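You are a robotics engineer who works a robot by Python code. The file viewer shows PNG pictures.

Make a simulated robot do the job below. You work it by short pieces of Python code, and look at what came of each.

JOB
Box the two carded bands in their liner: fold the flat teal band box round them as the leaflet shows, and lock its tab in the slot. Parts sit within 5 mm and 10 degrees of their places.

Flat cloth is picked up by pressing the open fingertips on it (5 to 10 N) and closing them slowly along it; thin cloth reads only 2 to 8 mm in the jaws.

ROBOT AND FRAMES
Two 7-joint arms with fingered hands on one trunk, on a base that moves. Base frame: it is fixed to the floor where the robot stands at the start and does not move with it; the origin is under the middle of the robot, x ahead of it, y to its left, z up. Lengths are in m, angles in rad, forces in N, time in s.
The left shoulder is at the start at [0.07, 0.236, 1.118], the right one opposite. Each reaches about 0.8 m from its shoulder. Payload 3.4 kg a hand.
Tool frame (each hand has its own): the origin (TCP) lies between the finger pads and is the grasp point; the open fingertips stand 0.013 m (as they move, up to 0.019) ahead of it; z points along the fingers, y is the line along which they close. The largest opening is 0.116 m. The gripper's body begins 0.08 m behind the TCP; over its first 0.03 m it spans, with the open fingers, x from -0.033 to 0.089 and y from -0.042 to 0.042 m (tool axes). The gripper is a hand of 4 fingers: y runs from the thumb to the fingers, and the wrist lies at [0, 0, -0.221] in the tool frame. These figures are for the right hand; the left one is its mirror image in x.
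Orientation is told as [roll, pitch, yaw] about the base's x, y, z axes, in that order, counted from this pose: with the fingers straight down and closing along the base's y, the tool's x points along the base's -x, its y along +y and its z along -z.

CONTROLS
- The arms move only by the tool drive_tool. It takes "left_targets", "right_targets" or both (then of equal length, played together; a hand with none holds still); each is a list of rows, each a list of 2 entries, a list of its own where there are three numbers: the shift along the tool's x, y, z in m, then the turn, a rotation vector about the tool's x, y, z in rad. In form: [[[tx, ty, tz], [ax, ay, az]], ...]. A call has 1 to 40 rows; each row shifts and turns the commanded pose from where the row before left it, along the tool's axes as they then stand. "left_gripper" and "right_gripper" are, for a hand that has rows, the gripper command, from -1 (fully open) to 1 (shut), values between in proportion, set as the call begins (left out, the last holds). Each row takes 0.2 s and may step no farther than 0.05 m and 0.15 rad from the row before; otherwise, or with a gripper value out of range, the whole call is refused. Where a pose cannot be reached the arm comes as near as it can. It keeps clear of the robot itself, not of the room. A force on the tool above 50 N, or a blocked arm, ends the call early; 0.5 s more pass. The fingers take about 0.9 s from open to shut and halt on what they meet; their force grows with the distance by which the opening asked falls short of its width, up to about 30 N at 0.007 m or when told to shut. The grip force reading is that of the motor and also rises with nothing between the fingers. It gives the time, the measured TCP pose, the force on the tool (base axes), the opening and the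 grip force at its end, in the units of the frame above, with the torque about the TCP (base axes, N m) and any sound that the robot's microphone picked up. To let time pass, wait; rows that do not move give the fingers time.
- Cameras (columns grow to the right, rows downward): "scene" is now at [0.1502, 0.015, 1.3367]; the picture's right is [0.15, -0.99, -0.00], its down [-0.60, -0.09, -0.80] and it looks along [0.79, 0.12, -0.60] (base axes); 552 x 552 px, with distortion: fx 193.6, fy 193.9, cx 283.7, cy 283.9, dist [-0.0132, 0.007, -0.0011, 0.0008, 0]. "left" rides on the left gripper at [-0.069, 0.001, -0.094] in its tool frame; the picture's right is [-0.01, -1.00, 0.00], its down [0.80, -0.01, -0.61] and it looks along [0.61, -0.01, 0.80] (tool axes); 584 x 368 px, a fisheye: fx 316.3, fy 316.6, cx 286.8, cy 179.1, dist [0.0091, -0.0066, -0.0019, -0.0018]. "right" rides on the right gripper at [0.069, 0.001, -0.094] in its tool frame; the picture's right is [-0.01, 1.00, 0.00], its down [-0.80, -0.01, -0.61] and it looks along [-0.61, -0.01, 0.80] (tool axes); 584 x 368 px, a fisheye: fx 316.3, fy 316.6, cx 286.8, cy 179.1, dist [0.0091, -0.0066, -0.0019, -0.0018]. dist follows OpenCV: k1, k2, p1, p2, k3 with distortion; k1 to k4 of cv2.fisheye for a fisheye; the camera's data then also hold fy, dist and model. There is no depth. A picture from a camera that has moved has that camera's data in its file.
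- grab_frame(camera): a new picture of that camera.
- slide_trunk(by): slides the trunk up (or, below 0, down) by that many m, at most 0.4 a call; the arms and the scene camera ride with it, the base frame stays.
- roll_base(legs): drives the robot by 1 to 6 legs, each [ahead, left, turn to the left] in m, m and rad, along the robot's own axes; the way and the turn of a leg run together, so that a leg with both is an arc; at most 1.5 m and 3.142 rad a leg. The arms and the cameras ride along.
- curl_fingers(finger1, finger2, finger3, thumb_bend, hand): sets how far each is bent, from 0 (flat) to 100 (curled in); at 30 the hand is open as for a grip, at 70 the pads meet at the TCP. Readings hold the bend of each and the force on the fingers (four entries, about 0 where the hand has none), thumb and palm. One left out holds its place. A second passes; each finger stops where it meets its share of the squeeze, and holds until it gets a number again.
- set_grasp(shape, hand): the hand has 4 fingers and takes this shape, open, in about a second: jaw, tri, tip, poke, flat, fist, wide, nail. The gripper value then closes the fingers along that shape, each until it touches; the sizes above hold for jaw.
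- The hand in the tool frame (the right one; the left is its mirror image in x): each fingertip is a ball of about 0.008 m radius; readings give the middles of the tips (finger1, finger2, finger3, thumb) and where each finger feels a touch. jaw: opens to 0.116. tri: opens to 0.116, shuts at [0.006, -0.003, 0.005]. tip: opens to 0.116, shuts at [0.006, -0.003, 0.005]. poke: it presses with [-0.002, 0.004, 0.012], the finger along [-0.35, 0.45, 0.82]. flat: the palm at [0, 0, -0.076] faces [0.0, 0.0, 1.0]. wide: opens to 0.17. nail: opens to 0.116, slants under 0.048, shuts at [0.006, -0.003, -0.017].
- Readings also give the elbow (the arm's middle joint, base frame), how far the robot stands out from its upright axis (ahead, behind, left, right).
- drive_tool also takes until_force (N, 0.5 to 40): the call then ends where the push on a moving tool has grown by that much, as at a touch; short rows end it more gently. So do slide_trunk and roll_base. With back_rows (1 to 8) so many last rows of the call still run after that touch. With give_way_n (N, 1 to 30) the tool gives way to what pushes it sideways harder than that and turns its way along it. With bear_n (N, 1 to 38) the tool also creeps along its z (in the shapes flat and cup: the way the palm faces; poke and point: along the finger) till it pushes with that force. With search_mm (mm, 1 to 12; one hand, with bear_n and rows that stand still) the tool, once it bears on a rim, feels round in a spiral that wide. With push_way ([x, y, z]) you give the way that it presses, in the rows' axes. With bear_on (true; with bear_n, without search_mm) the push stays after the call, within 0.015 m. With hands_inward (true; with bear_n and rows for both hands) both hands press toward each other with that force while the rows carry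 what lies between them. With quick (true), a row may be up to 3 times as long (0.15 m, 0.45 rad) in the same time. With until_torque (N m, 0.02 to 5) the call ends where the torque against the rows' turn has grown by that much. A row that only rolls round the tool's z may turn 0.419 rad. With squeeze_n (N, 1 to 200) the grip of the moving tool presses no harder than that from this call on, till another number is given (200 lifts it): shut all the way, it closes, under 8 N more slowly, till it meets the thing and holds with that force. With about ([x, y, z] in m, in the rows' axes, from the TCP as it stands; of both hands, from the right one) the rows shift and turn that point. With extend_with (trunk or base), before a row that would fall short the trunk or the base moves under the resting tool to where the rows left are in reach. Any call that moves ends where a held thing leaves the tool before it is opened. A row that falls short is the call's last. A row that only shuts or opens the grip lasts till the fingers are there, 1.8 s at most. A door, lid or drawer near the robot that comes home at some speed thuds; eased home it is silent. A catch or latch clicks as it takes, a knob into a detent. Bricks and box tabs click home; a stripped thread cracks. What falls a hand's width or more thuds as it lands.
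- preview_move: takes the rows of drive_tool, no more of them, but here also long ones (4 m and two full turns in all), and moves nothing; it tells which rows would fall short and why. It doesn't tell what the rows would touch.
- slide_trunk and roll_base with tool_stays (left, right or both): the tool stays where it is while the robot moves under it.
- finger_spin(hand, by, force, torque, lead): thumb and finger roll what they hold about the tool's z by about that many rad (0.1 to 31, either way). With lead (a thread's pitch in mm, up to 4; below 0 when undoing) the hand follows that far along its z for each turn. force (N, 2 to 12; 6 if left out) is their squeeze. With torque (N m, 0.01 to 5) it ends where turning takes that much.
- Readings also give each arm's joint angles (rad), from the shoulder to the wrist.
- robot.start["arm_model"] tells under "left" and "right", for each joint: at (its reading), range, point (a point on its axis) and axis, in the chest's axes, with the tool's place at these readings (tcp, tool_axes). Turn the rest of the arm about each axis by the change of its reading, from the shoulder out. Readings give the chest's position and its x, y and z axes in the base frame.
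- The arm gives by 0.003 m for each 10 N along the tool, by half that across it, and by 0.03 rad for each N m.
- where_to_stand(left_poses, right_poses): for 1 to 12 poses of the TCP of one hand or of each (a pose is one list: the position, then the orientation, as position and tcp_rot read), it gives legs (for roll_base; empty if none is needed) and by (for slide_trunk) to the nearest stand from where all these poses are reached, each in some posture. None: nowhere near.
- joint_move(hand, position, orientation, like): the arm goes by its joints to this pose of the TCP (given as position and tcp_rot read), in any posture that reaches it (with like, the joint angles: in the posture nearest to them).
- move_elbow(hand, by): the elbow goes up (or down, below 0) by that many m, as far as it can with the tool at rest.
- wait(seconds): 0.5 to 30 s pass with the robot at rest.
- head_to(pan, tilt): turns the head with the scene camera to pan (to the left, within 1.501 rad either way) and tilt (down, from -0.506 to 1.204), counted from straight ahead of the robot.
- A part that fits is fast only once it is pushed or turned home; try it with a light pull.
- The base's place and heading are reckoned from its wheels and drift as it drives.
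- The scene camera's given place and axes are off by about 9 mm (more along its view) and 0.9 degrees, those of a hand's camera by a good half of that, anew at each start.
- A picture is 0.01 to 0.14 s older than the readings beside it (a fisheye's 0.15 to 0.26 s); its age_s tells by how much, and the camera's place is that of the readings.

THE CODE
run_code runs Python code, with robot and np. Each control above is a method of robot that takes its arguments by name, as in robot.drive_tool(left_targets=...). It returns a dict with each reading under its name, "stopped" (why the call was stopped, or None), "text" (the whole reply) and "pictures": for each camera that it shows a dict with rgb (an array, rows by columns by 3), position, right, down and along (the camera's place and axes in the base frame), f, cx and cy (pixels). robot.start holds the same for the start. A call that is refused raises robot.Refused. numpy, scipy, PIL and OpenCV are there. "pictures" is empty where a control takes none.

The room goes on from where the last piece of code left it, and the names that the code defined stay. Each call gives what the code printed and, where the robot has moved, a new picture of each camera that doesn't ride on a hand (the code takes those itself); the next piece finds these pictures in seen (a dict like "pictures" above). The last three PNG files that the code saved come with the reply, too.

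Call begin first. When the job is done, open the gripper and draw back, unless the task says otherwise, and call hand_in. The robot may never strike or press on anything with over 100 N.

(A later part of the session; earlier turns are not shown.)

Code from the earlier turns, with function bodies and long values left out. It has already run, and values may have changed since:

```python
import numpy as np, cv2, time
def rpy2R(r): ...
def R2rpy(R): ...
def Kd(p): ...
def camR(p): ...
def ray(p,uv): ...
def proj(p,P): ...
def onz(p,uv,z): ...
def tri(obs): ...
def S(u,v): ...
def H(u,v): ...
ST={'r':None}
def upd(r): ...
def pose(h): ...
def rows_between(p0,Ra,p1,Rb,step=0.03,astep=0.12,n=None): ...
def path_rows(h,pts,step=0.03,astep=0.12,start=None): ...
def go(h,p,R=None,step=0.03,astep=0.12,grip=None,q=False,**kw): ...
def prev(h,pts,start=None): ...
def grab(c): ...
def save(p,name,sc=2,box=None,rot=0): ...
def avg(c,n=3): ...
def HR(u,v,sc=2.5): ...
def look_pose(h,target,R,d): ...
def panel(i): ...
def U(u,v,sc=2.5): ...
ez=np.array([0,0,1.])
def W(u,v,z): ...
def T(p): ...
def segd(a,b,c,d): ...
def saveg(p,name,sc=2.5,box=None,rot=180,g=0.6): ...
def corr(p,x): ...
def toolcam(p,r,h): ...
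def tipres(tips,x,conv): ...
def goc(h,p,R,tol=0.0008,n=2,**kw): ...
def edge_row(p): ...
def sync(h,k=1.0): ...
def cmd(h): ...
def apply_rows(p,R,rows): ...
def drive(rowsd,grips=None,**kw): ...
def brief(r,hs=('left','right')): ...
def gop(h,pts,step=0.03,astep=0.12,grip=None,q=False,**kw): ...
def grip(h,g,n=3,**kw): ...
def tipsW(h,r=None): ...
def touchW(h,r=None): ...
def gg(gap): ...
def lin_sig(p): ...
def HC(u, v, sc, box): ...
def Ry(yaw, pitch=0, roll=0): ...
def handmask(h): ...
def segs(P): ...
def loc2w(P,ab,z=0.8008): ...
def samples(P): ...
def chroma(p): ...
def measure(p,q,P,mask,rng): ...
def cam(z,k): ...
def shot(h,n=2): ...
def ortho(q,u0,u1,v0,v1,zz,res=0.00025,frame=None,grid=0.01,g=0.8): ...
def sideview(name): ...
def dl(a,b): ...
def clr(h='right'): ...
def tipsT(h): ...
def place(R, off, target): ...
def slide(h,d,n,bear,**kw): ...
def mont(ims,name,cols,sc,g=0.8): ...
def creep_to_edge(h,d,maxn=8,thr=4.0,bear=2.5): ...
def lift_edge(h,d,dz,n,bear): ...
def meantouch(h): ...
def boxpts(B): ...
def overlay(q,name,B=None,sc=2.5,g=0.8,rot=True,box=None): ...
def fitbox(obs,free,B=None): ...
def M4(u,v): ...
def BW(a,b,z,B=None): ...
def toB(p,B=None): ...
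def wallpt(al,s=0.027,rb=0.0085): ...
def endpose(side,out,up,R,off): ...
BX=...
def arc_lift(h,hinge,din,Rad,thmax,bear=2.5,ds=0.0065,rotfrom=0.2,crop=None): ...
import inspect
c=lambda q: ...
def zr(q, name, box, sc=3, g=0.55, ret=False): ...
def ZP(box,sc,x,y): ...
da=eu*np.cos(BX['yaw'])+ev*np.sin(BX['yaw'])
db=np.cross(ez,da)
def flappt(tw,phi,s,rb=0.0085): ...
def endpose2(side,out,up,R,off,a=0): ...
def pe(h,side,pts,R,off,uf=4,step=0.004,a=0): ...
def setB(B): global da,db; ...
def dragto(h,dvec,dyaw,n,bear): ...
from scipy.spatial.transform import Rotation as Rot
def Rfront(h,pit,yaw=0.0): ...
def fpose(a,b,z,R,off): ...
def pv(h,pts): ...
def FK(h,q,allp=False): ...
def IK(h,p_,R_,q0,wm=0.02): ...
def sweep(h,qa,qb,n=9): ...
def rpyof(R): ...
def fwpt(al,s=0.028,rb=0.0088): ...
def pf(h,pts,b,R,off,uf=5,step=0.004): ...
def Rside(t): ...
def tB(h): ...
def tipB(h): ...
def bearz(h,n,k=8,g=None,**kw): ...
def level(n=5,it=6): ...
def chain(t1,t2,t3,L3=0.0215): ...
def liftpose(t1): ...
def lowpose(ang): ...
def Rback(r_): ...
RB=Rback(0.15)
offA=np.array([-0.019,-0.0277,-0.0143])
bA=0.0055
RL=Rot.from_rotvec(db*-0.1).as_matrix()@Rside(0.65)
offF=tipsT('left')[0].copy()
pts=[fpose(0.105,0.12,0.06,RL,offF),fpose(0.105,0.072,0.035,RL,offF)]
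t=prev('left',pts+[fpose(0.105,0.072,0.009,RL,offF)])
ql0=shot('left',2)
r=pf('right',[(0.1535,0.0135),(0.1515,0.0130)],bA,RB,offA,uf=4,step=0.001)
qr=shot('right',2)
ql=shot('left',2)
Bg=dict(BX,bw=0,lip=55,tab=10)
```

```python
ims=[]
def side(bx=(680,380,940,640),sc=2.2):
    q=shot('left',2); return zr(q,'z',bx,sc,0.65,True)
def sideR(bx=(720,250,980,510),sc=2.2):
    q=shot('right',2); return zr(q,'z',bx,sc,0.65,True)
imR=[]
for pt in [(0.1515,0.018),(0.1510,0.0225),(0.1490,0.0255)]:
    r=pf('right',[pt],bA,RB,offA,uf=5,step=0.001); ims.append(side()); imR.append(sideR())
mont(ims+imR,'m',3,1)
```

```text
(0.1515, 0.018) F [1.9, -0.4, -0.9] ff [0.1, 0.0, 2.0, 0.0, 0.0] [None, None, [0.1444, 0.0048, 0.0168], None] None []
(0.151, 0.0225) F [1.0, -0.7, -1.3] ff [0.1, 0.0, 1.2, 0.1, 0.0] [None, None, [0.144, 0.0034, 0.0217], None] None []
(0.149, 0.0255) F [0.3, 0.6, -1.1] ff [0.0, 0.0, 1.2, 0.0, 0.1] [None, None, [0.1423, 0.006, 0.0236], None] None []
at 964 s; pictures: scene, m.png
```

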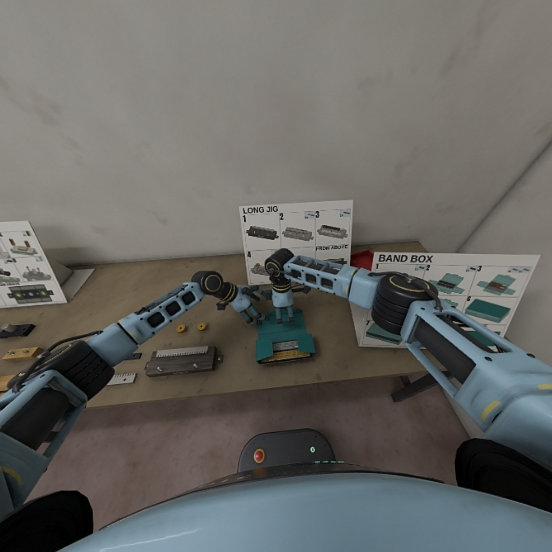

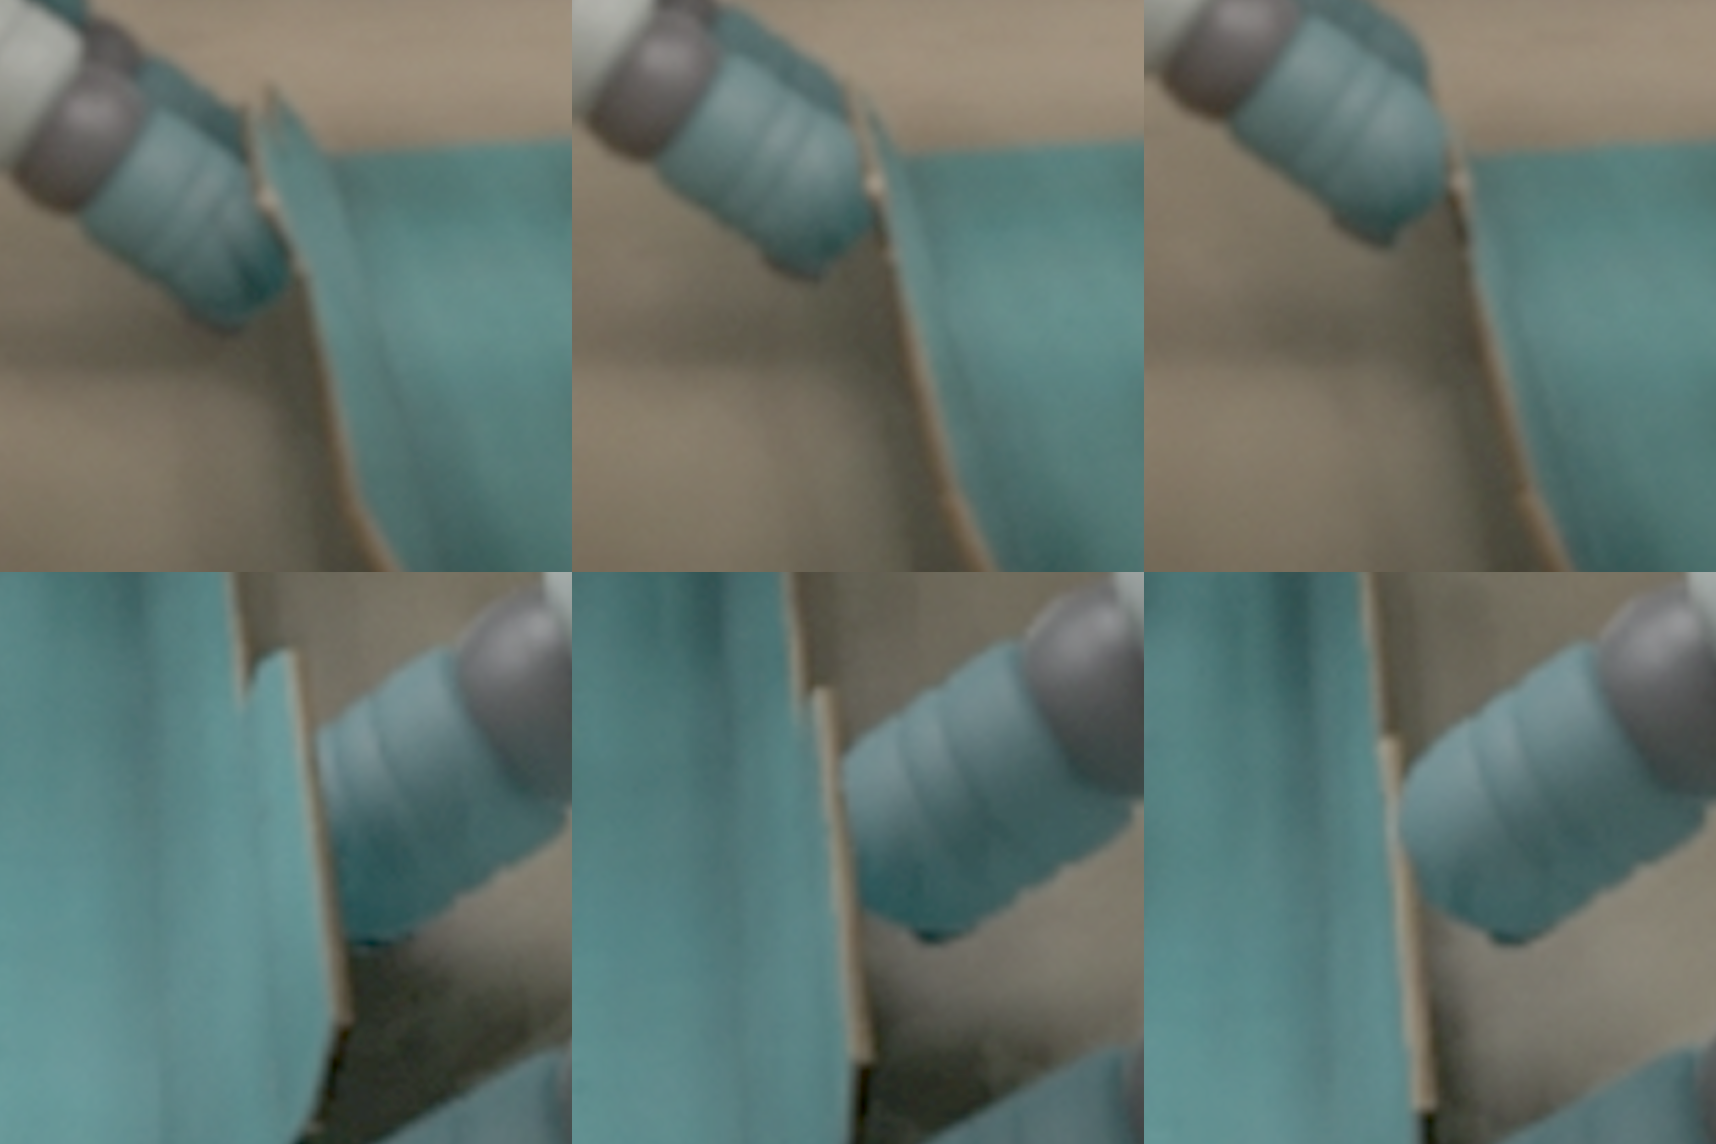

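```python
r=pf('right',[(0.163,0.027),(0.168,0.030)],bA,RB,offA,uf=5,step=0.003)
qr=shot('right',3); ql=shot('left',3); Bg=dict(BX,bw=0,lip=33,tab=18); overlay(qr,'r',Bg); overlay(ql,'l',Bg)
zr(ql,'z',(700,380,1000,760),3,0.65)
```

```text
(0.163, 0.027) F [0.7, 0.5, 0.4] ff [0.1, 0.1, 0.0, 0.0, 0.0] [] None []
(0.168, 0.03) F [-1.5, 0.3, 0.5] ff [0.1, 0.0, 0.1, 0.0, 0.1] [] None []
at 967 s; pictures: scene, r.png, l.png, z.png
```

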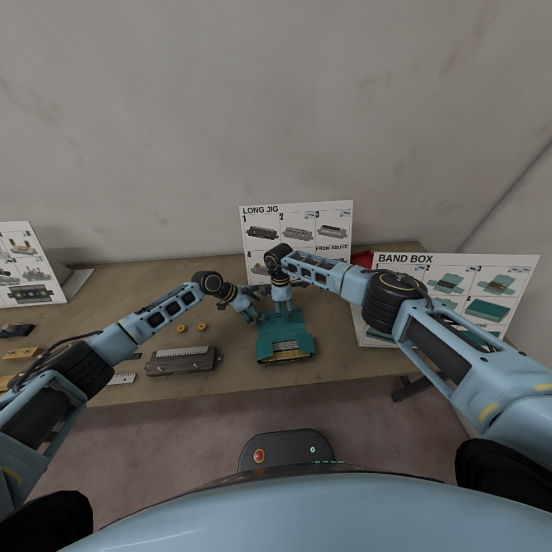

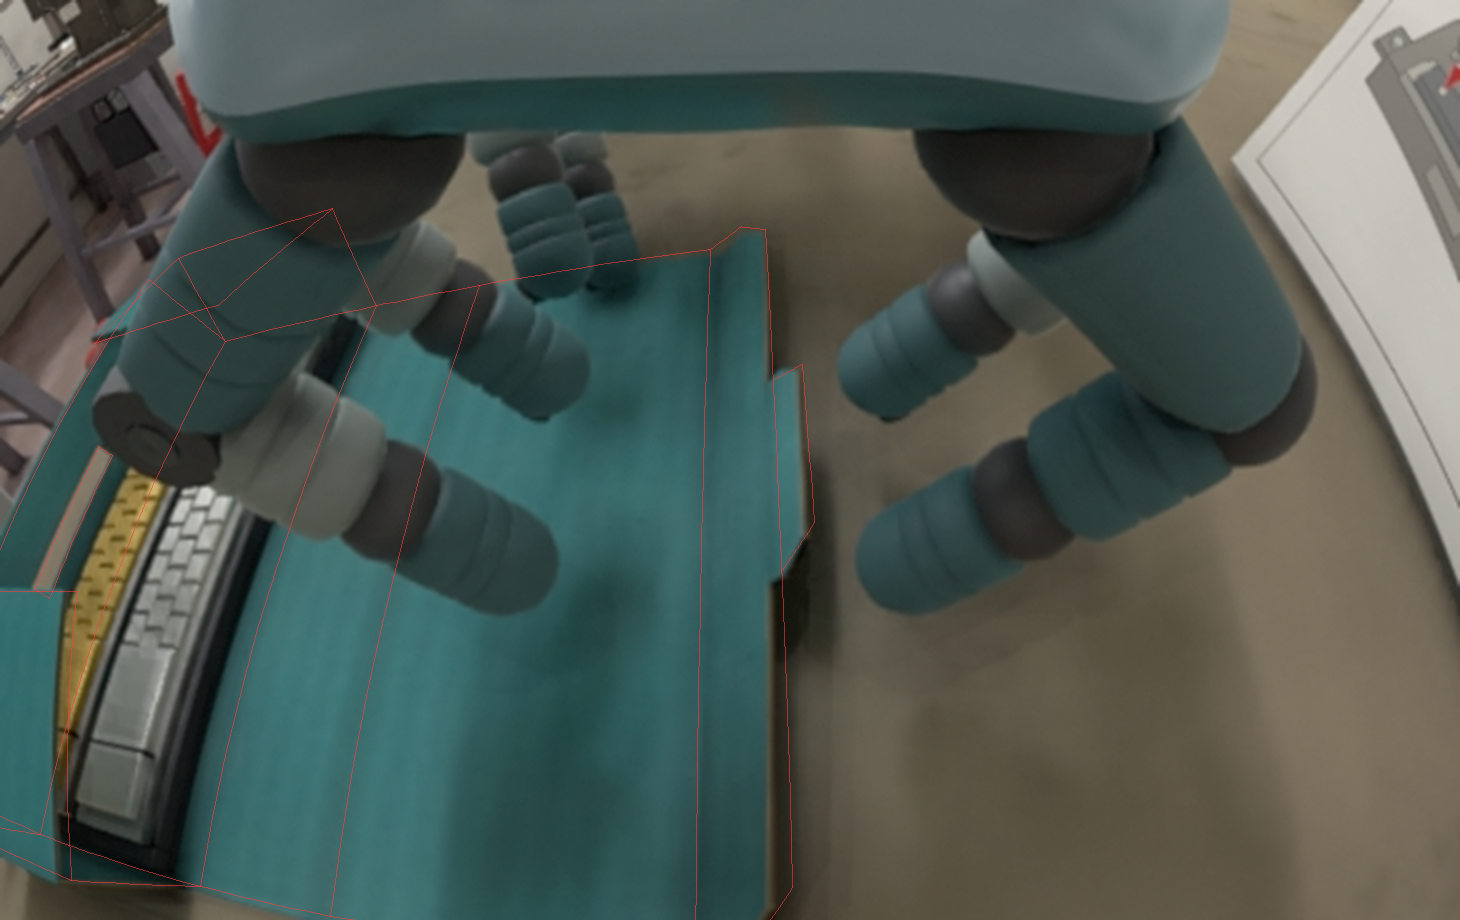

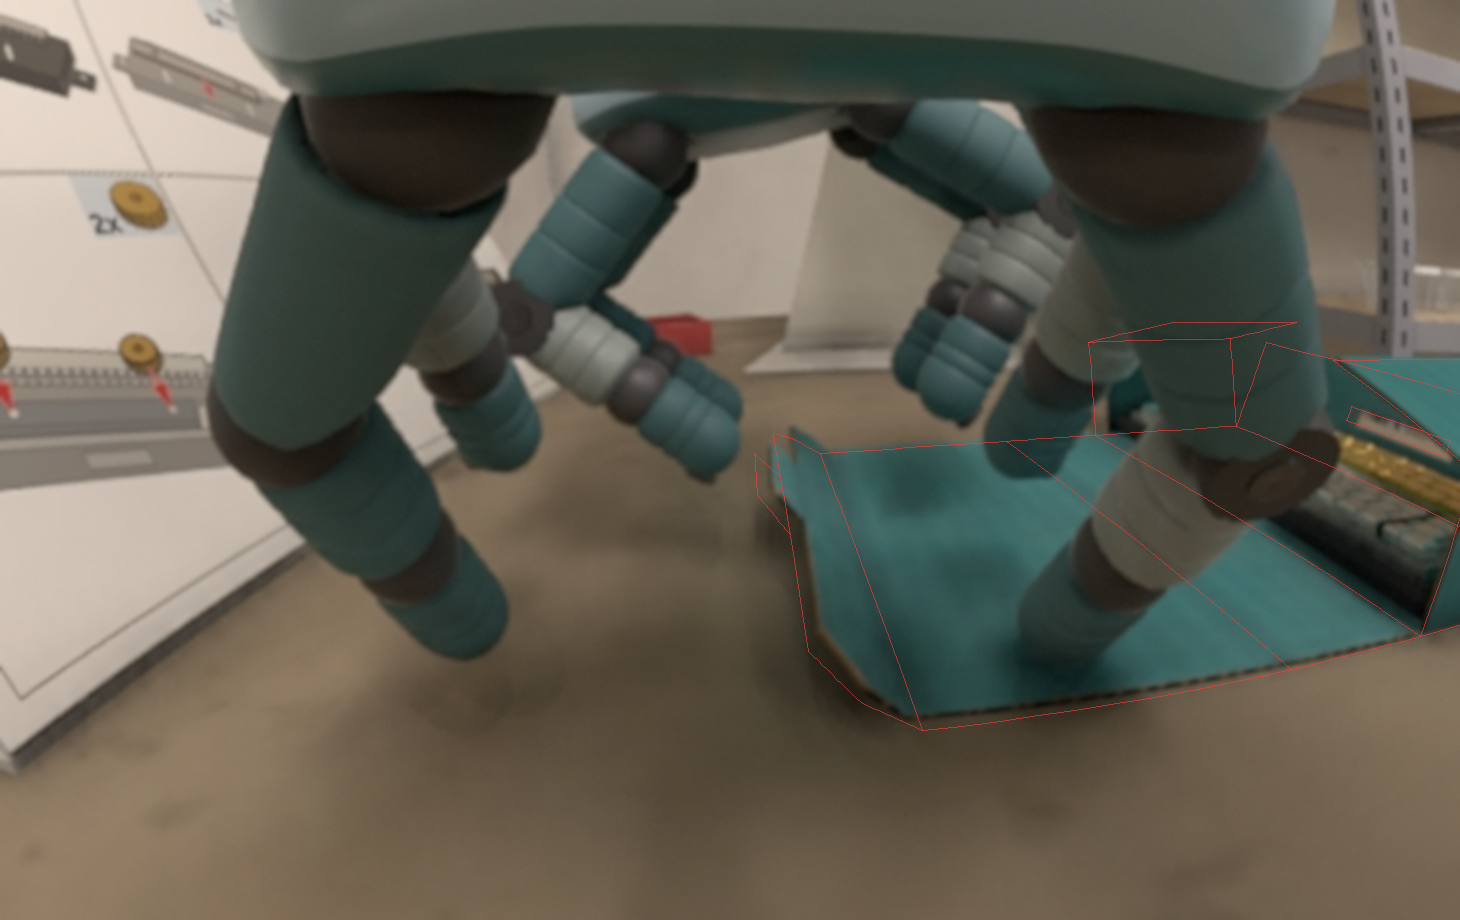

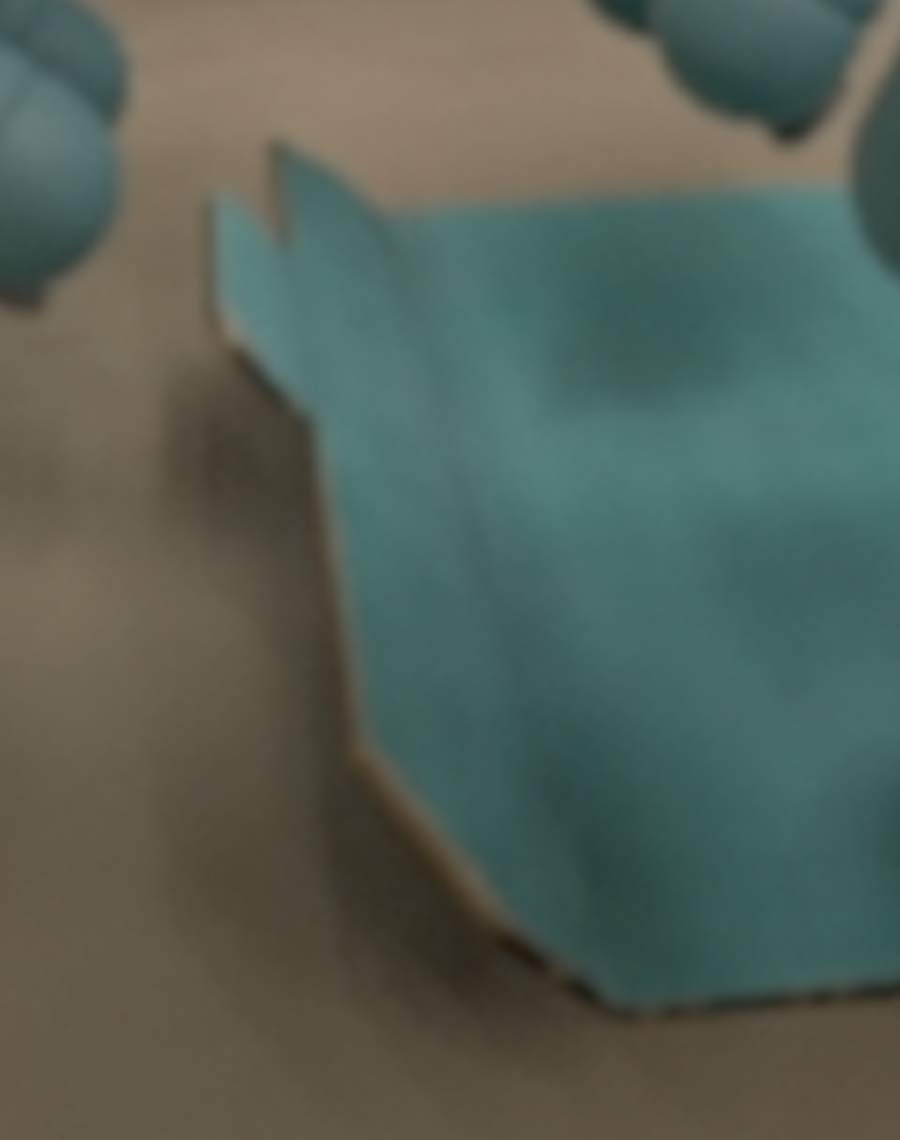

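```python
bx=(700,380,1000,760)
obsL=[(ql,'lB2',ZP(bx,3,622,1012)),(ql,'lB3',ZP(bx,3,497,930)),(ql,'lB4',ZP(bx,3,360,752)),(ql,'lT0',ZP(bx,3,313,418)),(ql,'lT1',ZP(bx,3,222,320)),(ql,'rT1',ZP(bx,3,214,190)),(ql,'rB4',ZP(bx,3,277,142)),(ql,'rB2',ZP(bx,3,400,218))]
obsR=[(qr,'lB4',HR(768,230)),(qr,'lB2',HR(711,250)),(qr,'lT0',HR(772,378)),(qr,'lT1',HR(801,368)),(qr,'rT1',HR(807,535)),(qr,'rT0',HR(773,582)),(qr,'rb0',HR(177,890))]
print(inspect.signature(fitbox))
B1=fitbox(obsR,['cu','cv','yaw','lip','tab'],dict(BX,bw=0,lip=38,tab=15))
B2=fitbox(obsL,['cu','cv','yaw','lip','tab','bw'],dict(BX,bw=0,lip=38,tab=15))
for B_ in (B1,B2):
    P_=boxpts(B_); print({k:np.round(toB((P_['l'+k]+P_['r'+k])/2),4).tolist() for k in ('B2','T0','T1')})
print(tipB('right').round(4))
```

```text
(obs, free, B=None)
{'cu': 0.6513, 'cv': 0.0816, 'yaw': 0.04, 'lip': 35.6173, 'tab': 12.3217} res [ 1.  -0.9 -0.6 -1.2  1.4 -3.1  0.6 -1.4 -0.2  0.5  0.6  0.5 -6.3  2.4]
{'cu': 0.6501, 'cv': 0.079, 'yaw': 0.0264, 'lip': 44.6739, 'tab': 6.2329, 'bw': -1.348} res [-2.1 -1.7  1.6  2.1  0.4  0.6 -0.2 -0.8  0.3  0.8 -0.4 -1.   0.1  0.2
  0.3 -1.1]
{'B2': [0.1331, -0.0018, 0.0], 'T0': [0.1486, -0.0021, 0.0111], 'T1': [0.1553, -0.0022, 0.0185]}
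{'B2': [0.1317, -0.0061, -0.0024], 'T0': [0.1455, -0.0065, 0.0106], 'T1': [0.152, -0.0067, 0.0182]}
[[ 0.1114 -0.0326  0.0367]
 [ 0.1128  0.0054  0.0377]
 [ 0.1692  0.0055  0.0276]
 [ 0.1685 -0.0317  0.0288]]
at 967 s; pictures: none, as the robot has not moved
```

```python
sync('right'); offA=np.array([-0.019,-0.028,-0.0139]); print(toB(pose('right')[0]+pose('right')[1]@offA).round(4))
ims=[];imR=[]
for pt in [(0.1585,0.0257),(0.155,0.0272),(0.150,0.0282)]:
    r=pf('right',[pt],bA,RB,offA,uf=5,step=0.001); ims.append(side()); imR.append(sideR()); print('   ',tipB('right')[2].round(4))
mont(ims+imR,'m',3,1)
```

```text
[0.1682 0.0059 0.0286]
(0.1585, 0.0257) F [0.1, 0.6, 0.1] ff [0.1, 0.1, 0.0, 0.0, 0.1] [] None []
    [0.1603 0.0055 0.026 ]
(0.155, 0.0272) F [-0.8, -0.3, 0.3] ff [0.0, 0.0, 0.1, 0.0, 0.1] [] None []
    [0.1558 0.0064 0.026 ]
(0.15, 0.0282) F [1.1, 0.2, 0.6] ff [0.1, 0.1, 2.6, 0.0, 0.1] [None, None, [0.1495, 0.008, 0.0214], None] None []
    [0.1516 0.0059 0.029 ]
at 972 s; pictures: scene, m.png
```

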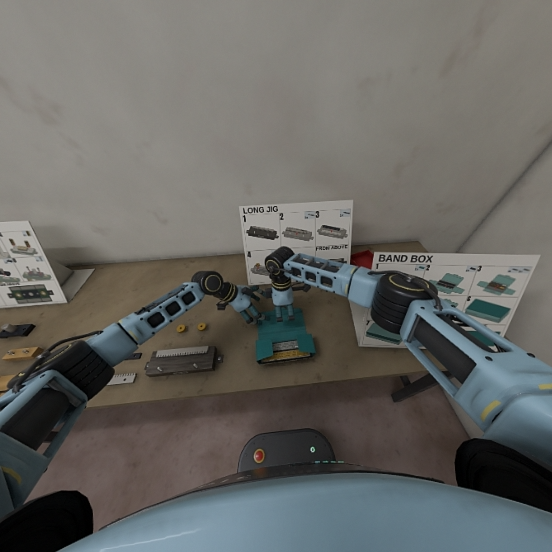

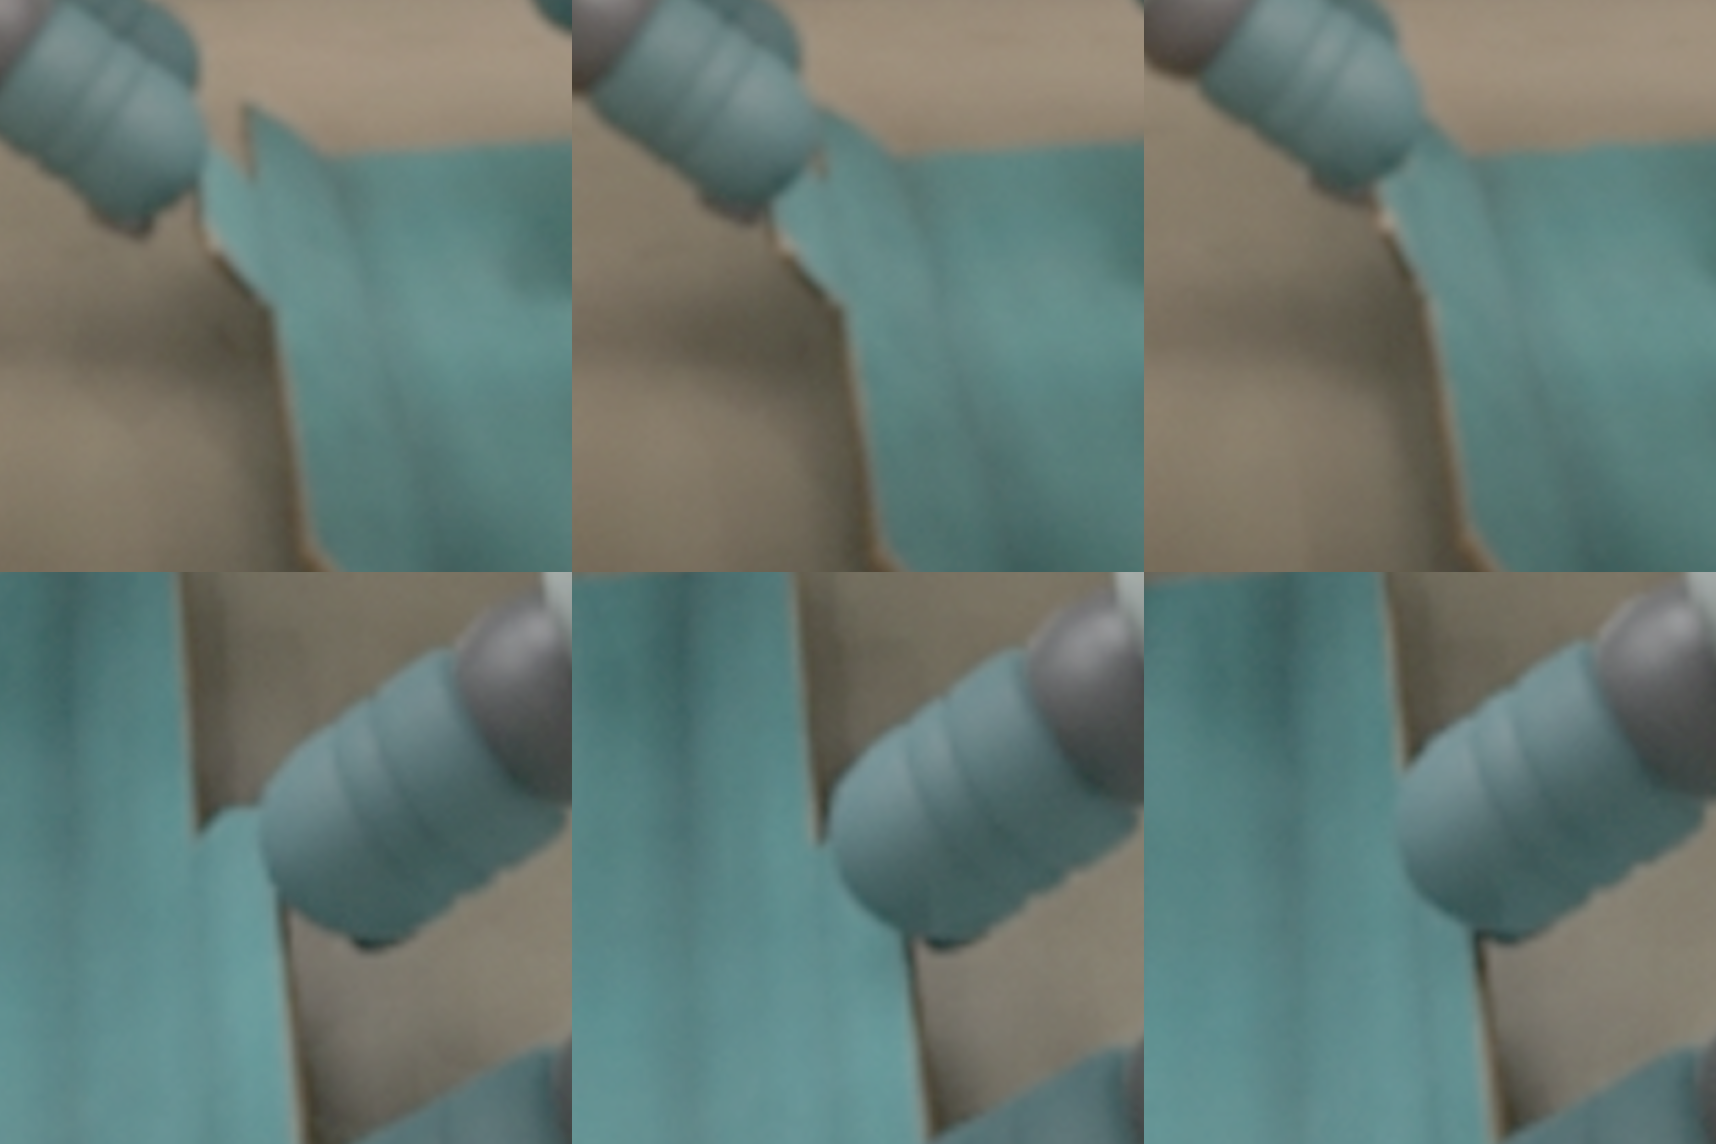

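```python
ims=[];imR=[]
for pt in [(0.146,0.0293),(0.1425,0.0286),(0.140,0.0268)]:
    r=pf('right',[pt],bA,RB,offA,uf=5,step=0.001); ims.append(side((720,380,980,640))); imR.append(sideR((720,330,980,590))); print('   ',tipB('right')[2].round(4))
mont(ims+imR,'m',3,1)
```

```text
(0.146, 0.0293) F [-0.1, 0.3, 1.5] ff [0.1, 0.0, 2.9, 0.0, 0.0] [None, None, [0.1452, 0.0084, 0.0231], None] None []
    [0.1469 0.006  0.0306]
(0.1425, 0.0286) F [0.6, -0.9, 0.8] ff [0.0, 0.0, 1.4, 0.0, 0.0] [None, None, [0.1426, 0.0091, 0.018], None] None []
    [0.1447 0.0054 0.0287]
(0.14, 0.0268) F [1.5, 0.3, 1.3] ff [0.0, 0.0, 1.2, 0.1, 0.0] [None, None, [0.1389, 0.0088, 0.0158], None] None []
    [0.1412 0.0058 0.026 ]
at 977 s; pictures: scene, m.png
```

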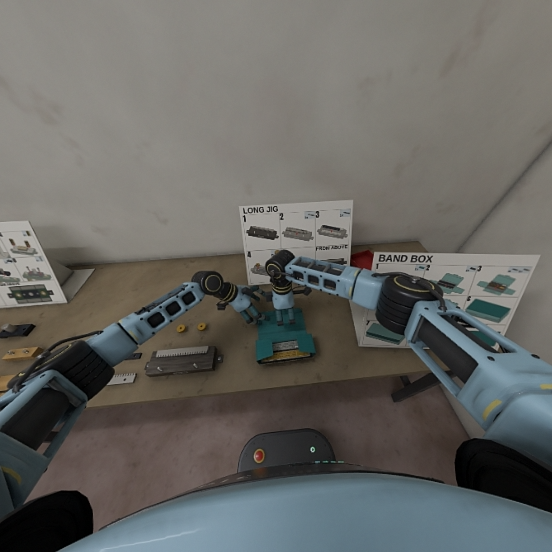

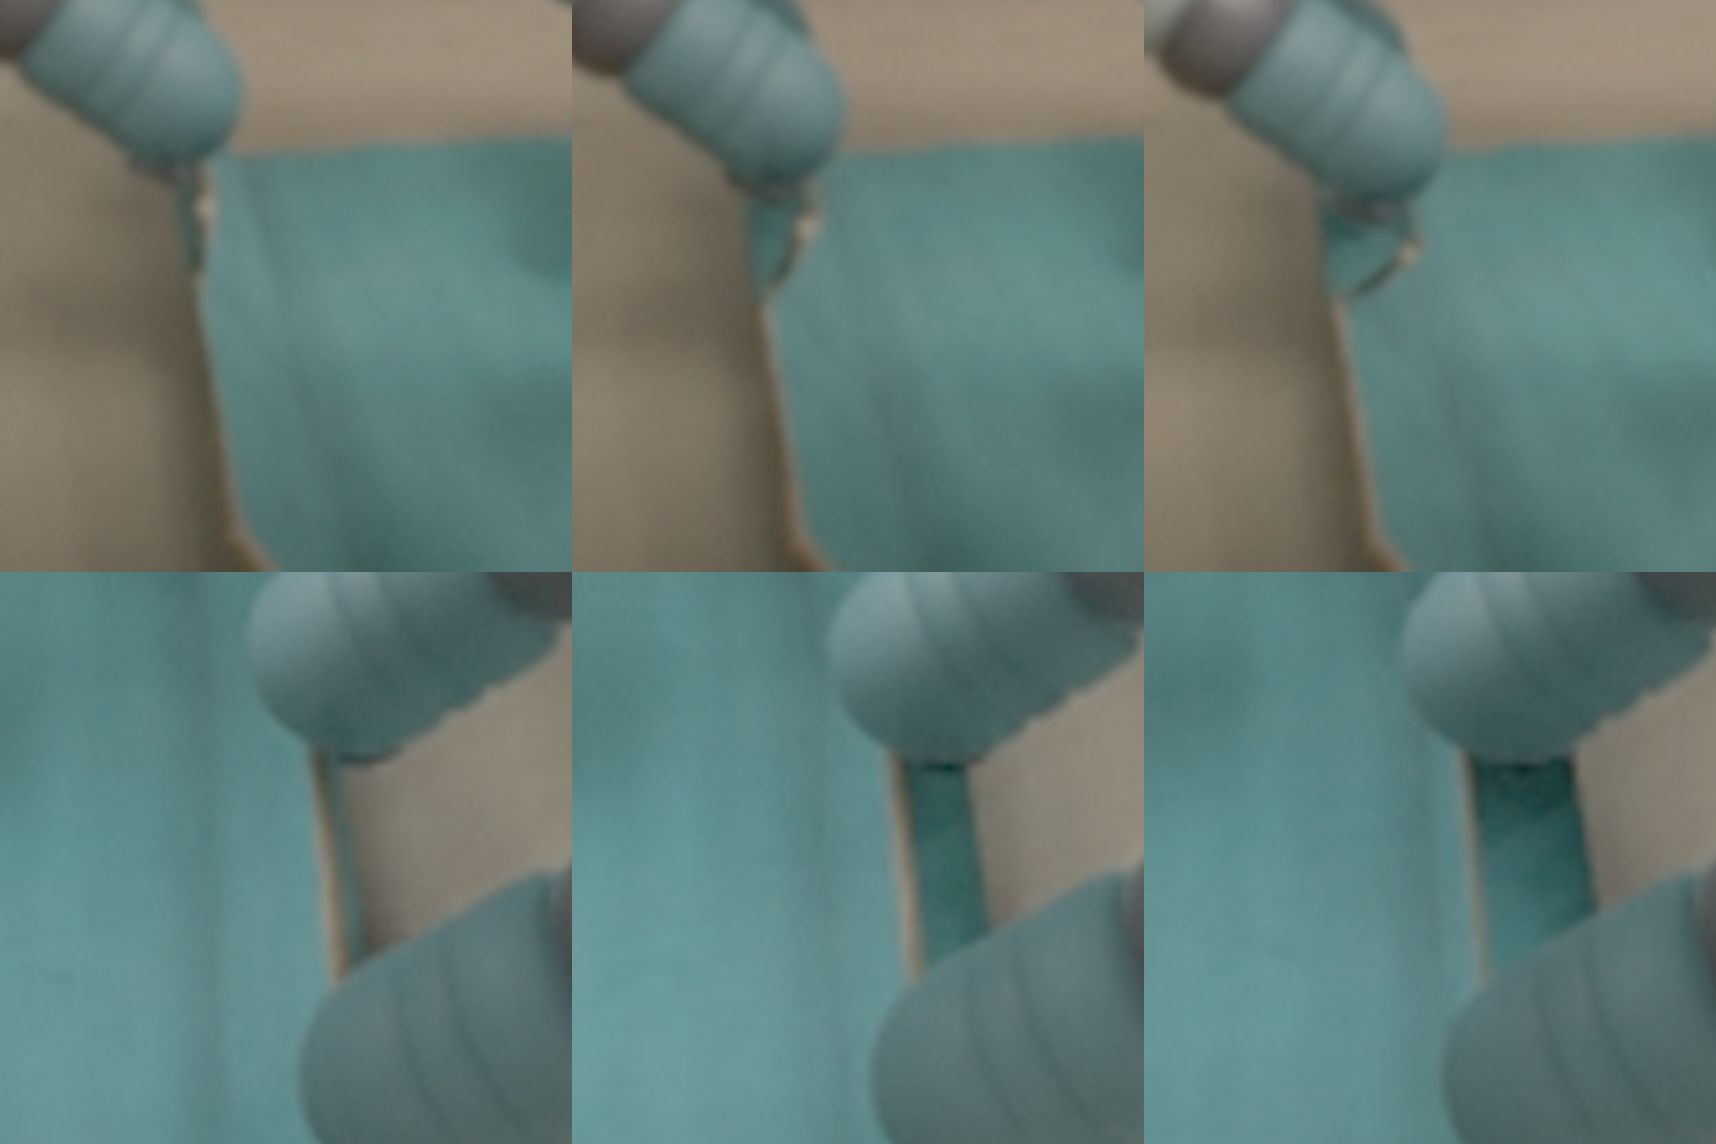

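```python
ims=[];imR=[]
for pt in [(0.139,0.0252),(0.1382,0.0236)]:
    r=pf('right',[pt],bA,RB,offA,uf=2.5,step=0.001); ims.append(side((720,380,980,640))); imR.append(sideR((720,330,980,590))); print('   ',tipB('right')[2].round(4))
    if r['right_finger forces'][2]>3: break
upd(robot.wait(seconds=14)); print(ST['r']['right_finger forces'])
r=pf('right',[(0.141,0.030),(0.143,0.045),(0.16,0.055)],bA,RB,offA,uf=5,step=0.003)
ims.append(side((720,380,980,640))); imR.append(sideR((640,430,900,690)))
mont(ims+imR,'m',len(ims),1)
qr=shot('right',3); ql=shot('left',3); zr(ql,'z',(700,380,1000,760),3,0.65)
```

```text
(0.139, 0.0252) F [0.2, -1.0, 0.3] ff [0.0, 0.0, 1.2, 0.0, 0.0] [None, None, [0.1369, 0.0056, 0.015], None] None []
    [0.1392 0.0058 0.0248]
(0.1382, 0.0236) F [1.6, -0.6, 1.0] ff [0.0, 0.0, 1.2, 0.1, 0.1] [None, None, [0.137, 0.0046, 0.015], None] None []
    [0.1385 0.0051 0.0245]
[0.0, 0.0, 0.8, 0.1, 0.1, 0.0]
(0.141, 0.03) F [0.1, -0.9, -0.1] ff [0.1, 0.0, 0.1, 0.1, 0.0] [] None []
(0.143, 0.045) F [-0.2, -0.4, -0.3] ff [0.1, 0.0, 0.1, 0.1, 0.0] [] None []
(0.16, 0.055) F [0.2, 0.8, -0.8] ff [0.1, 0.1, 0.0, 0.0, 0.0] [] None []
at 998 s; pictures: scene, m.png, z.png
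```

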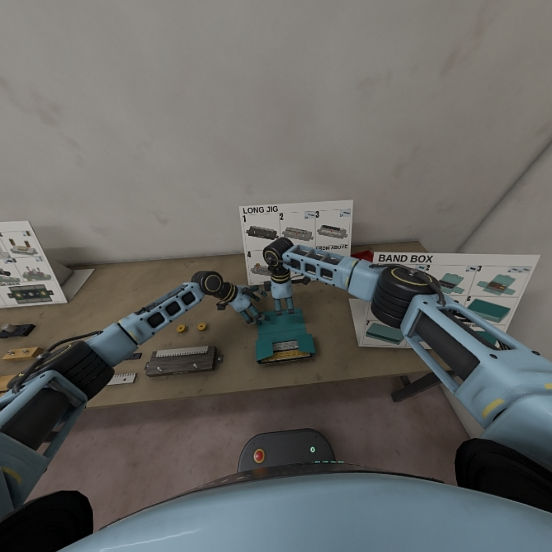

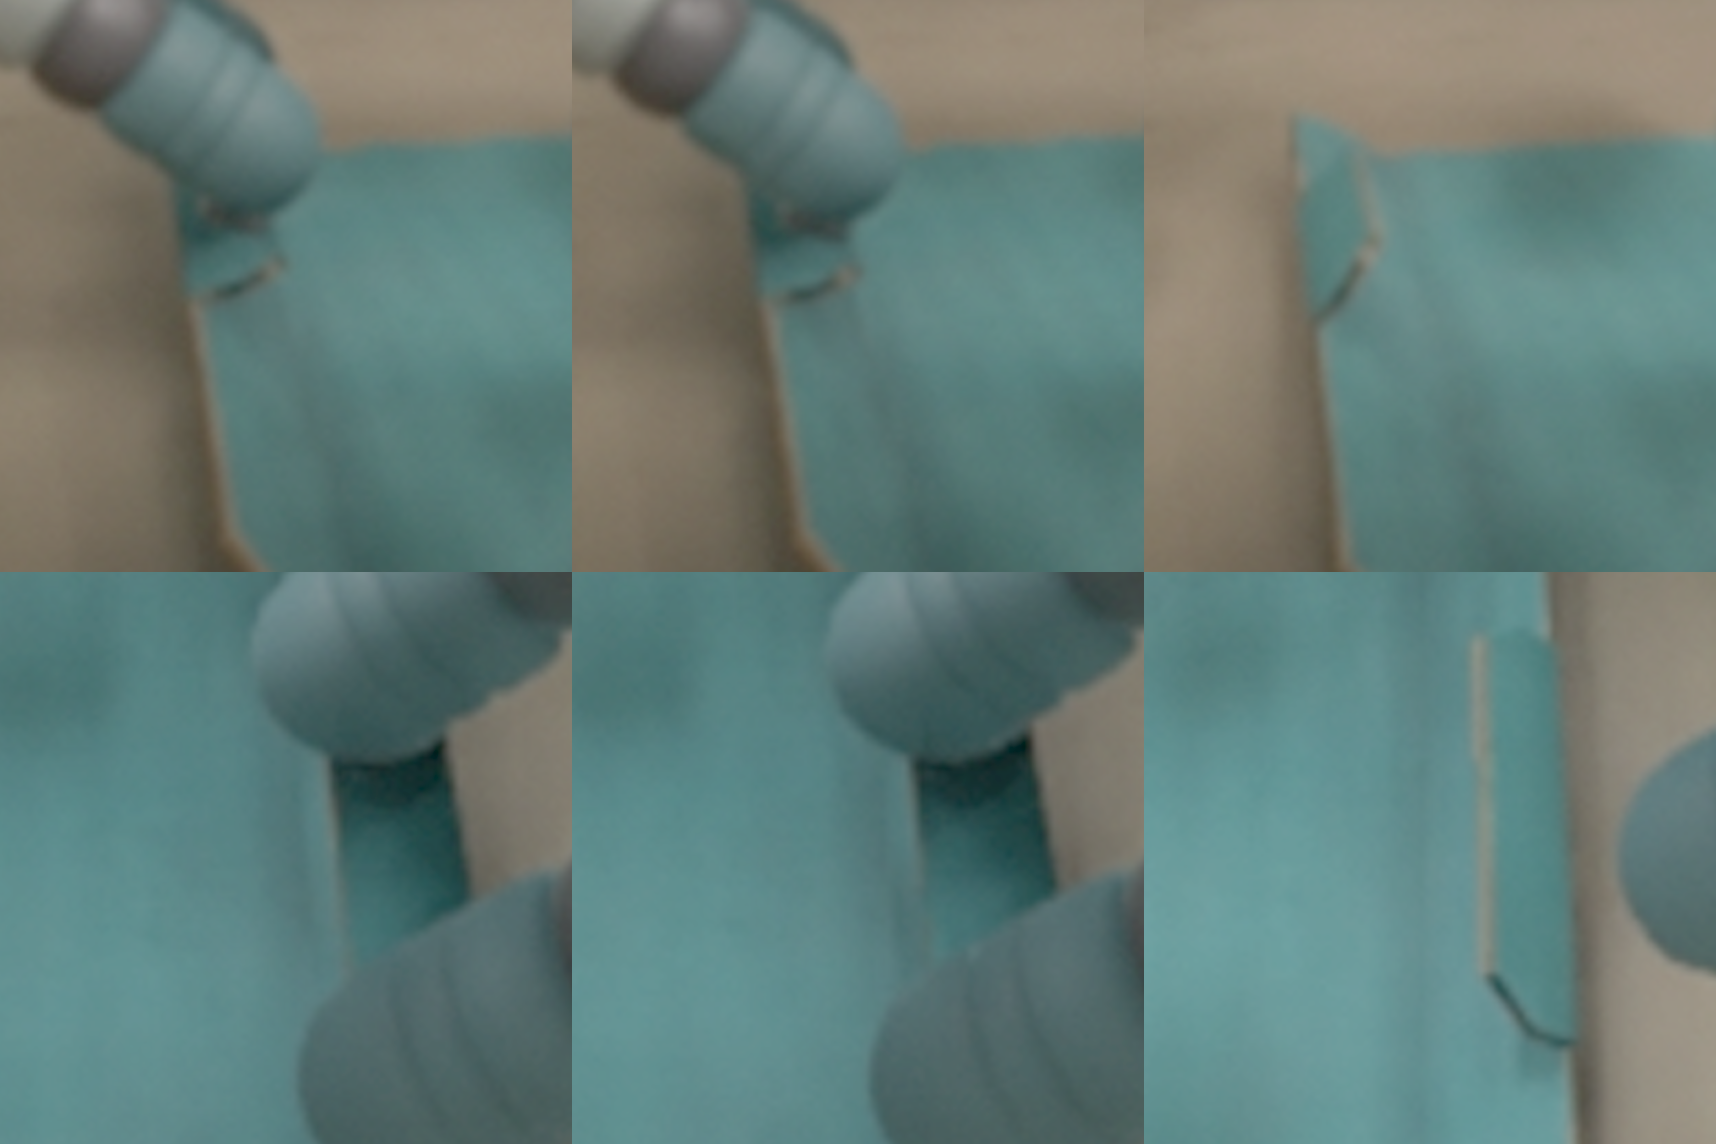

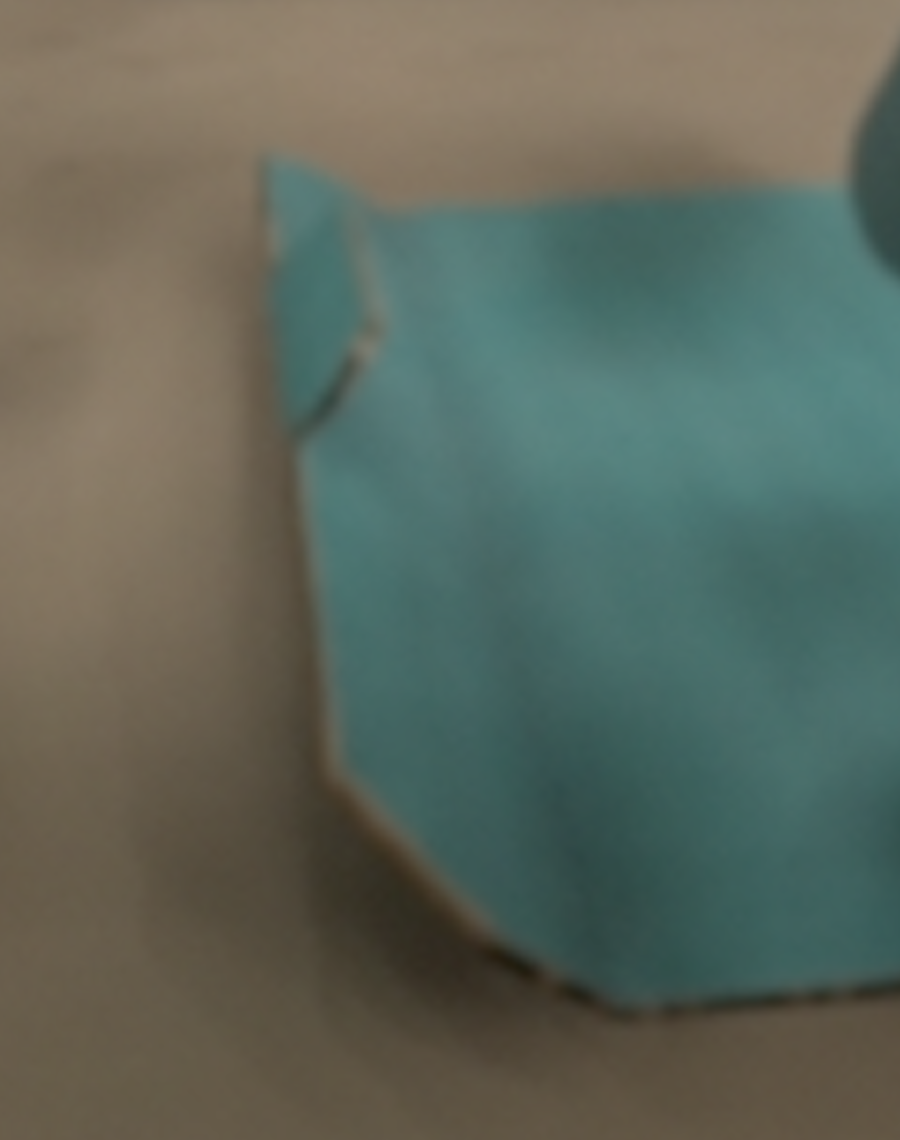

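```python
bx=(700,380,1000,760)
obsL=[(ql,'lB2',ZP(bx,3,622,1012)),(ql,'lB3',ZP(bx,3,490,943)),(ql,'lB4',ZP(bx,3,336,770)),(ql,'lT0',ZP(bx,3,302,438)),(ql,'lT1',ZP(bx,3,380,322)),(ql,'rT1',ZP(bx,3,350,195)),(ql,'rB4',ZP(bx,3,264,155)),(ql,'rB2',ZP(bx,3,400,218))]
B2=fitbox(obsL,['cu','cv','yaw','lip','tab','bw'],dict(BX,bw=0,lip=38,tab=90))
sync('left'); p,R=cmd('left')
r=go('right',*fpose(0.18,bA,0.085,RB,offA),q=True)
r=go('left',p+ez*0.035,R,step=0.005,q=True)
r=gop('left',[(p+ez*0.05+db*0.04,R),(W(0.715,0.245,0.875),Rside(0.75))],grip=-1)
ql=shot('left',3); qr=shot('right',3); Bg=dict(B2,bw=18,cv=0.079,cu=0.651); overlay(ql,'l',Bg); overlay(qr,'r',Bg)
```

```text
{'cu': 0.6505, 'cv': 0.0799, 'yaw': 0.0283, 'lip': 40.4556, 'tab': 90.9587, 'bw': -2.1814} res [-2.2 -1.5  2.2  2.1 -0.3 -0.   0.1 -0.4  0.2  0.4  0.1 -0.9 -0.4  0.4
  0.3 -0.9]
left uvz [0.7164, 0.2464, 0.8709] rpy [-0.021, 0.752, 1.455] F [0.7, -0.2, -0.3] gap 0.1151 ff [0.0, 0.1, 0.0, 0.0, 0.0, 0.0]
at 1003 s; pictures: scene, l.png, r.png
```

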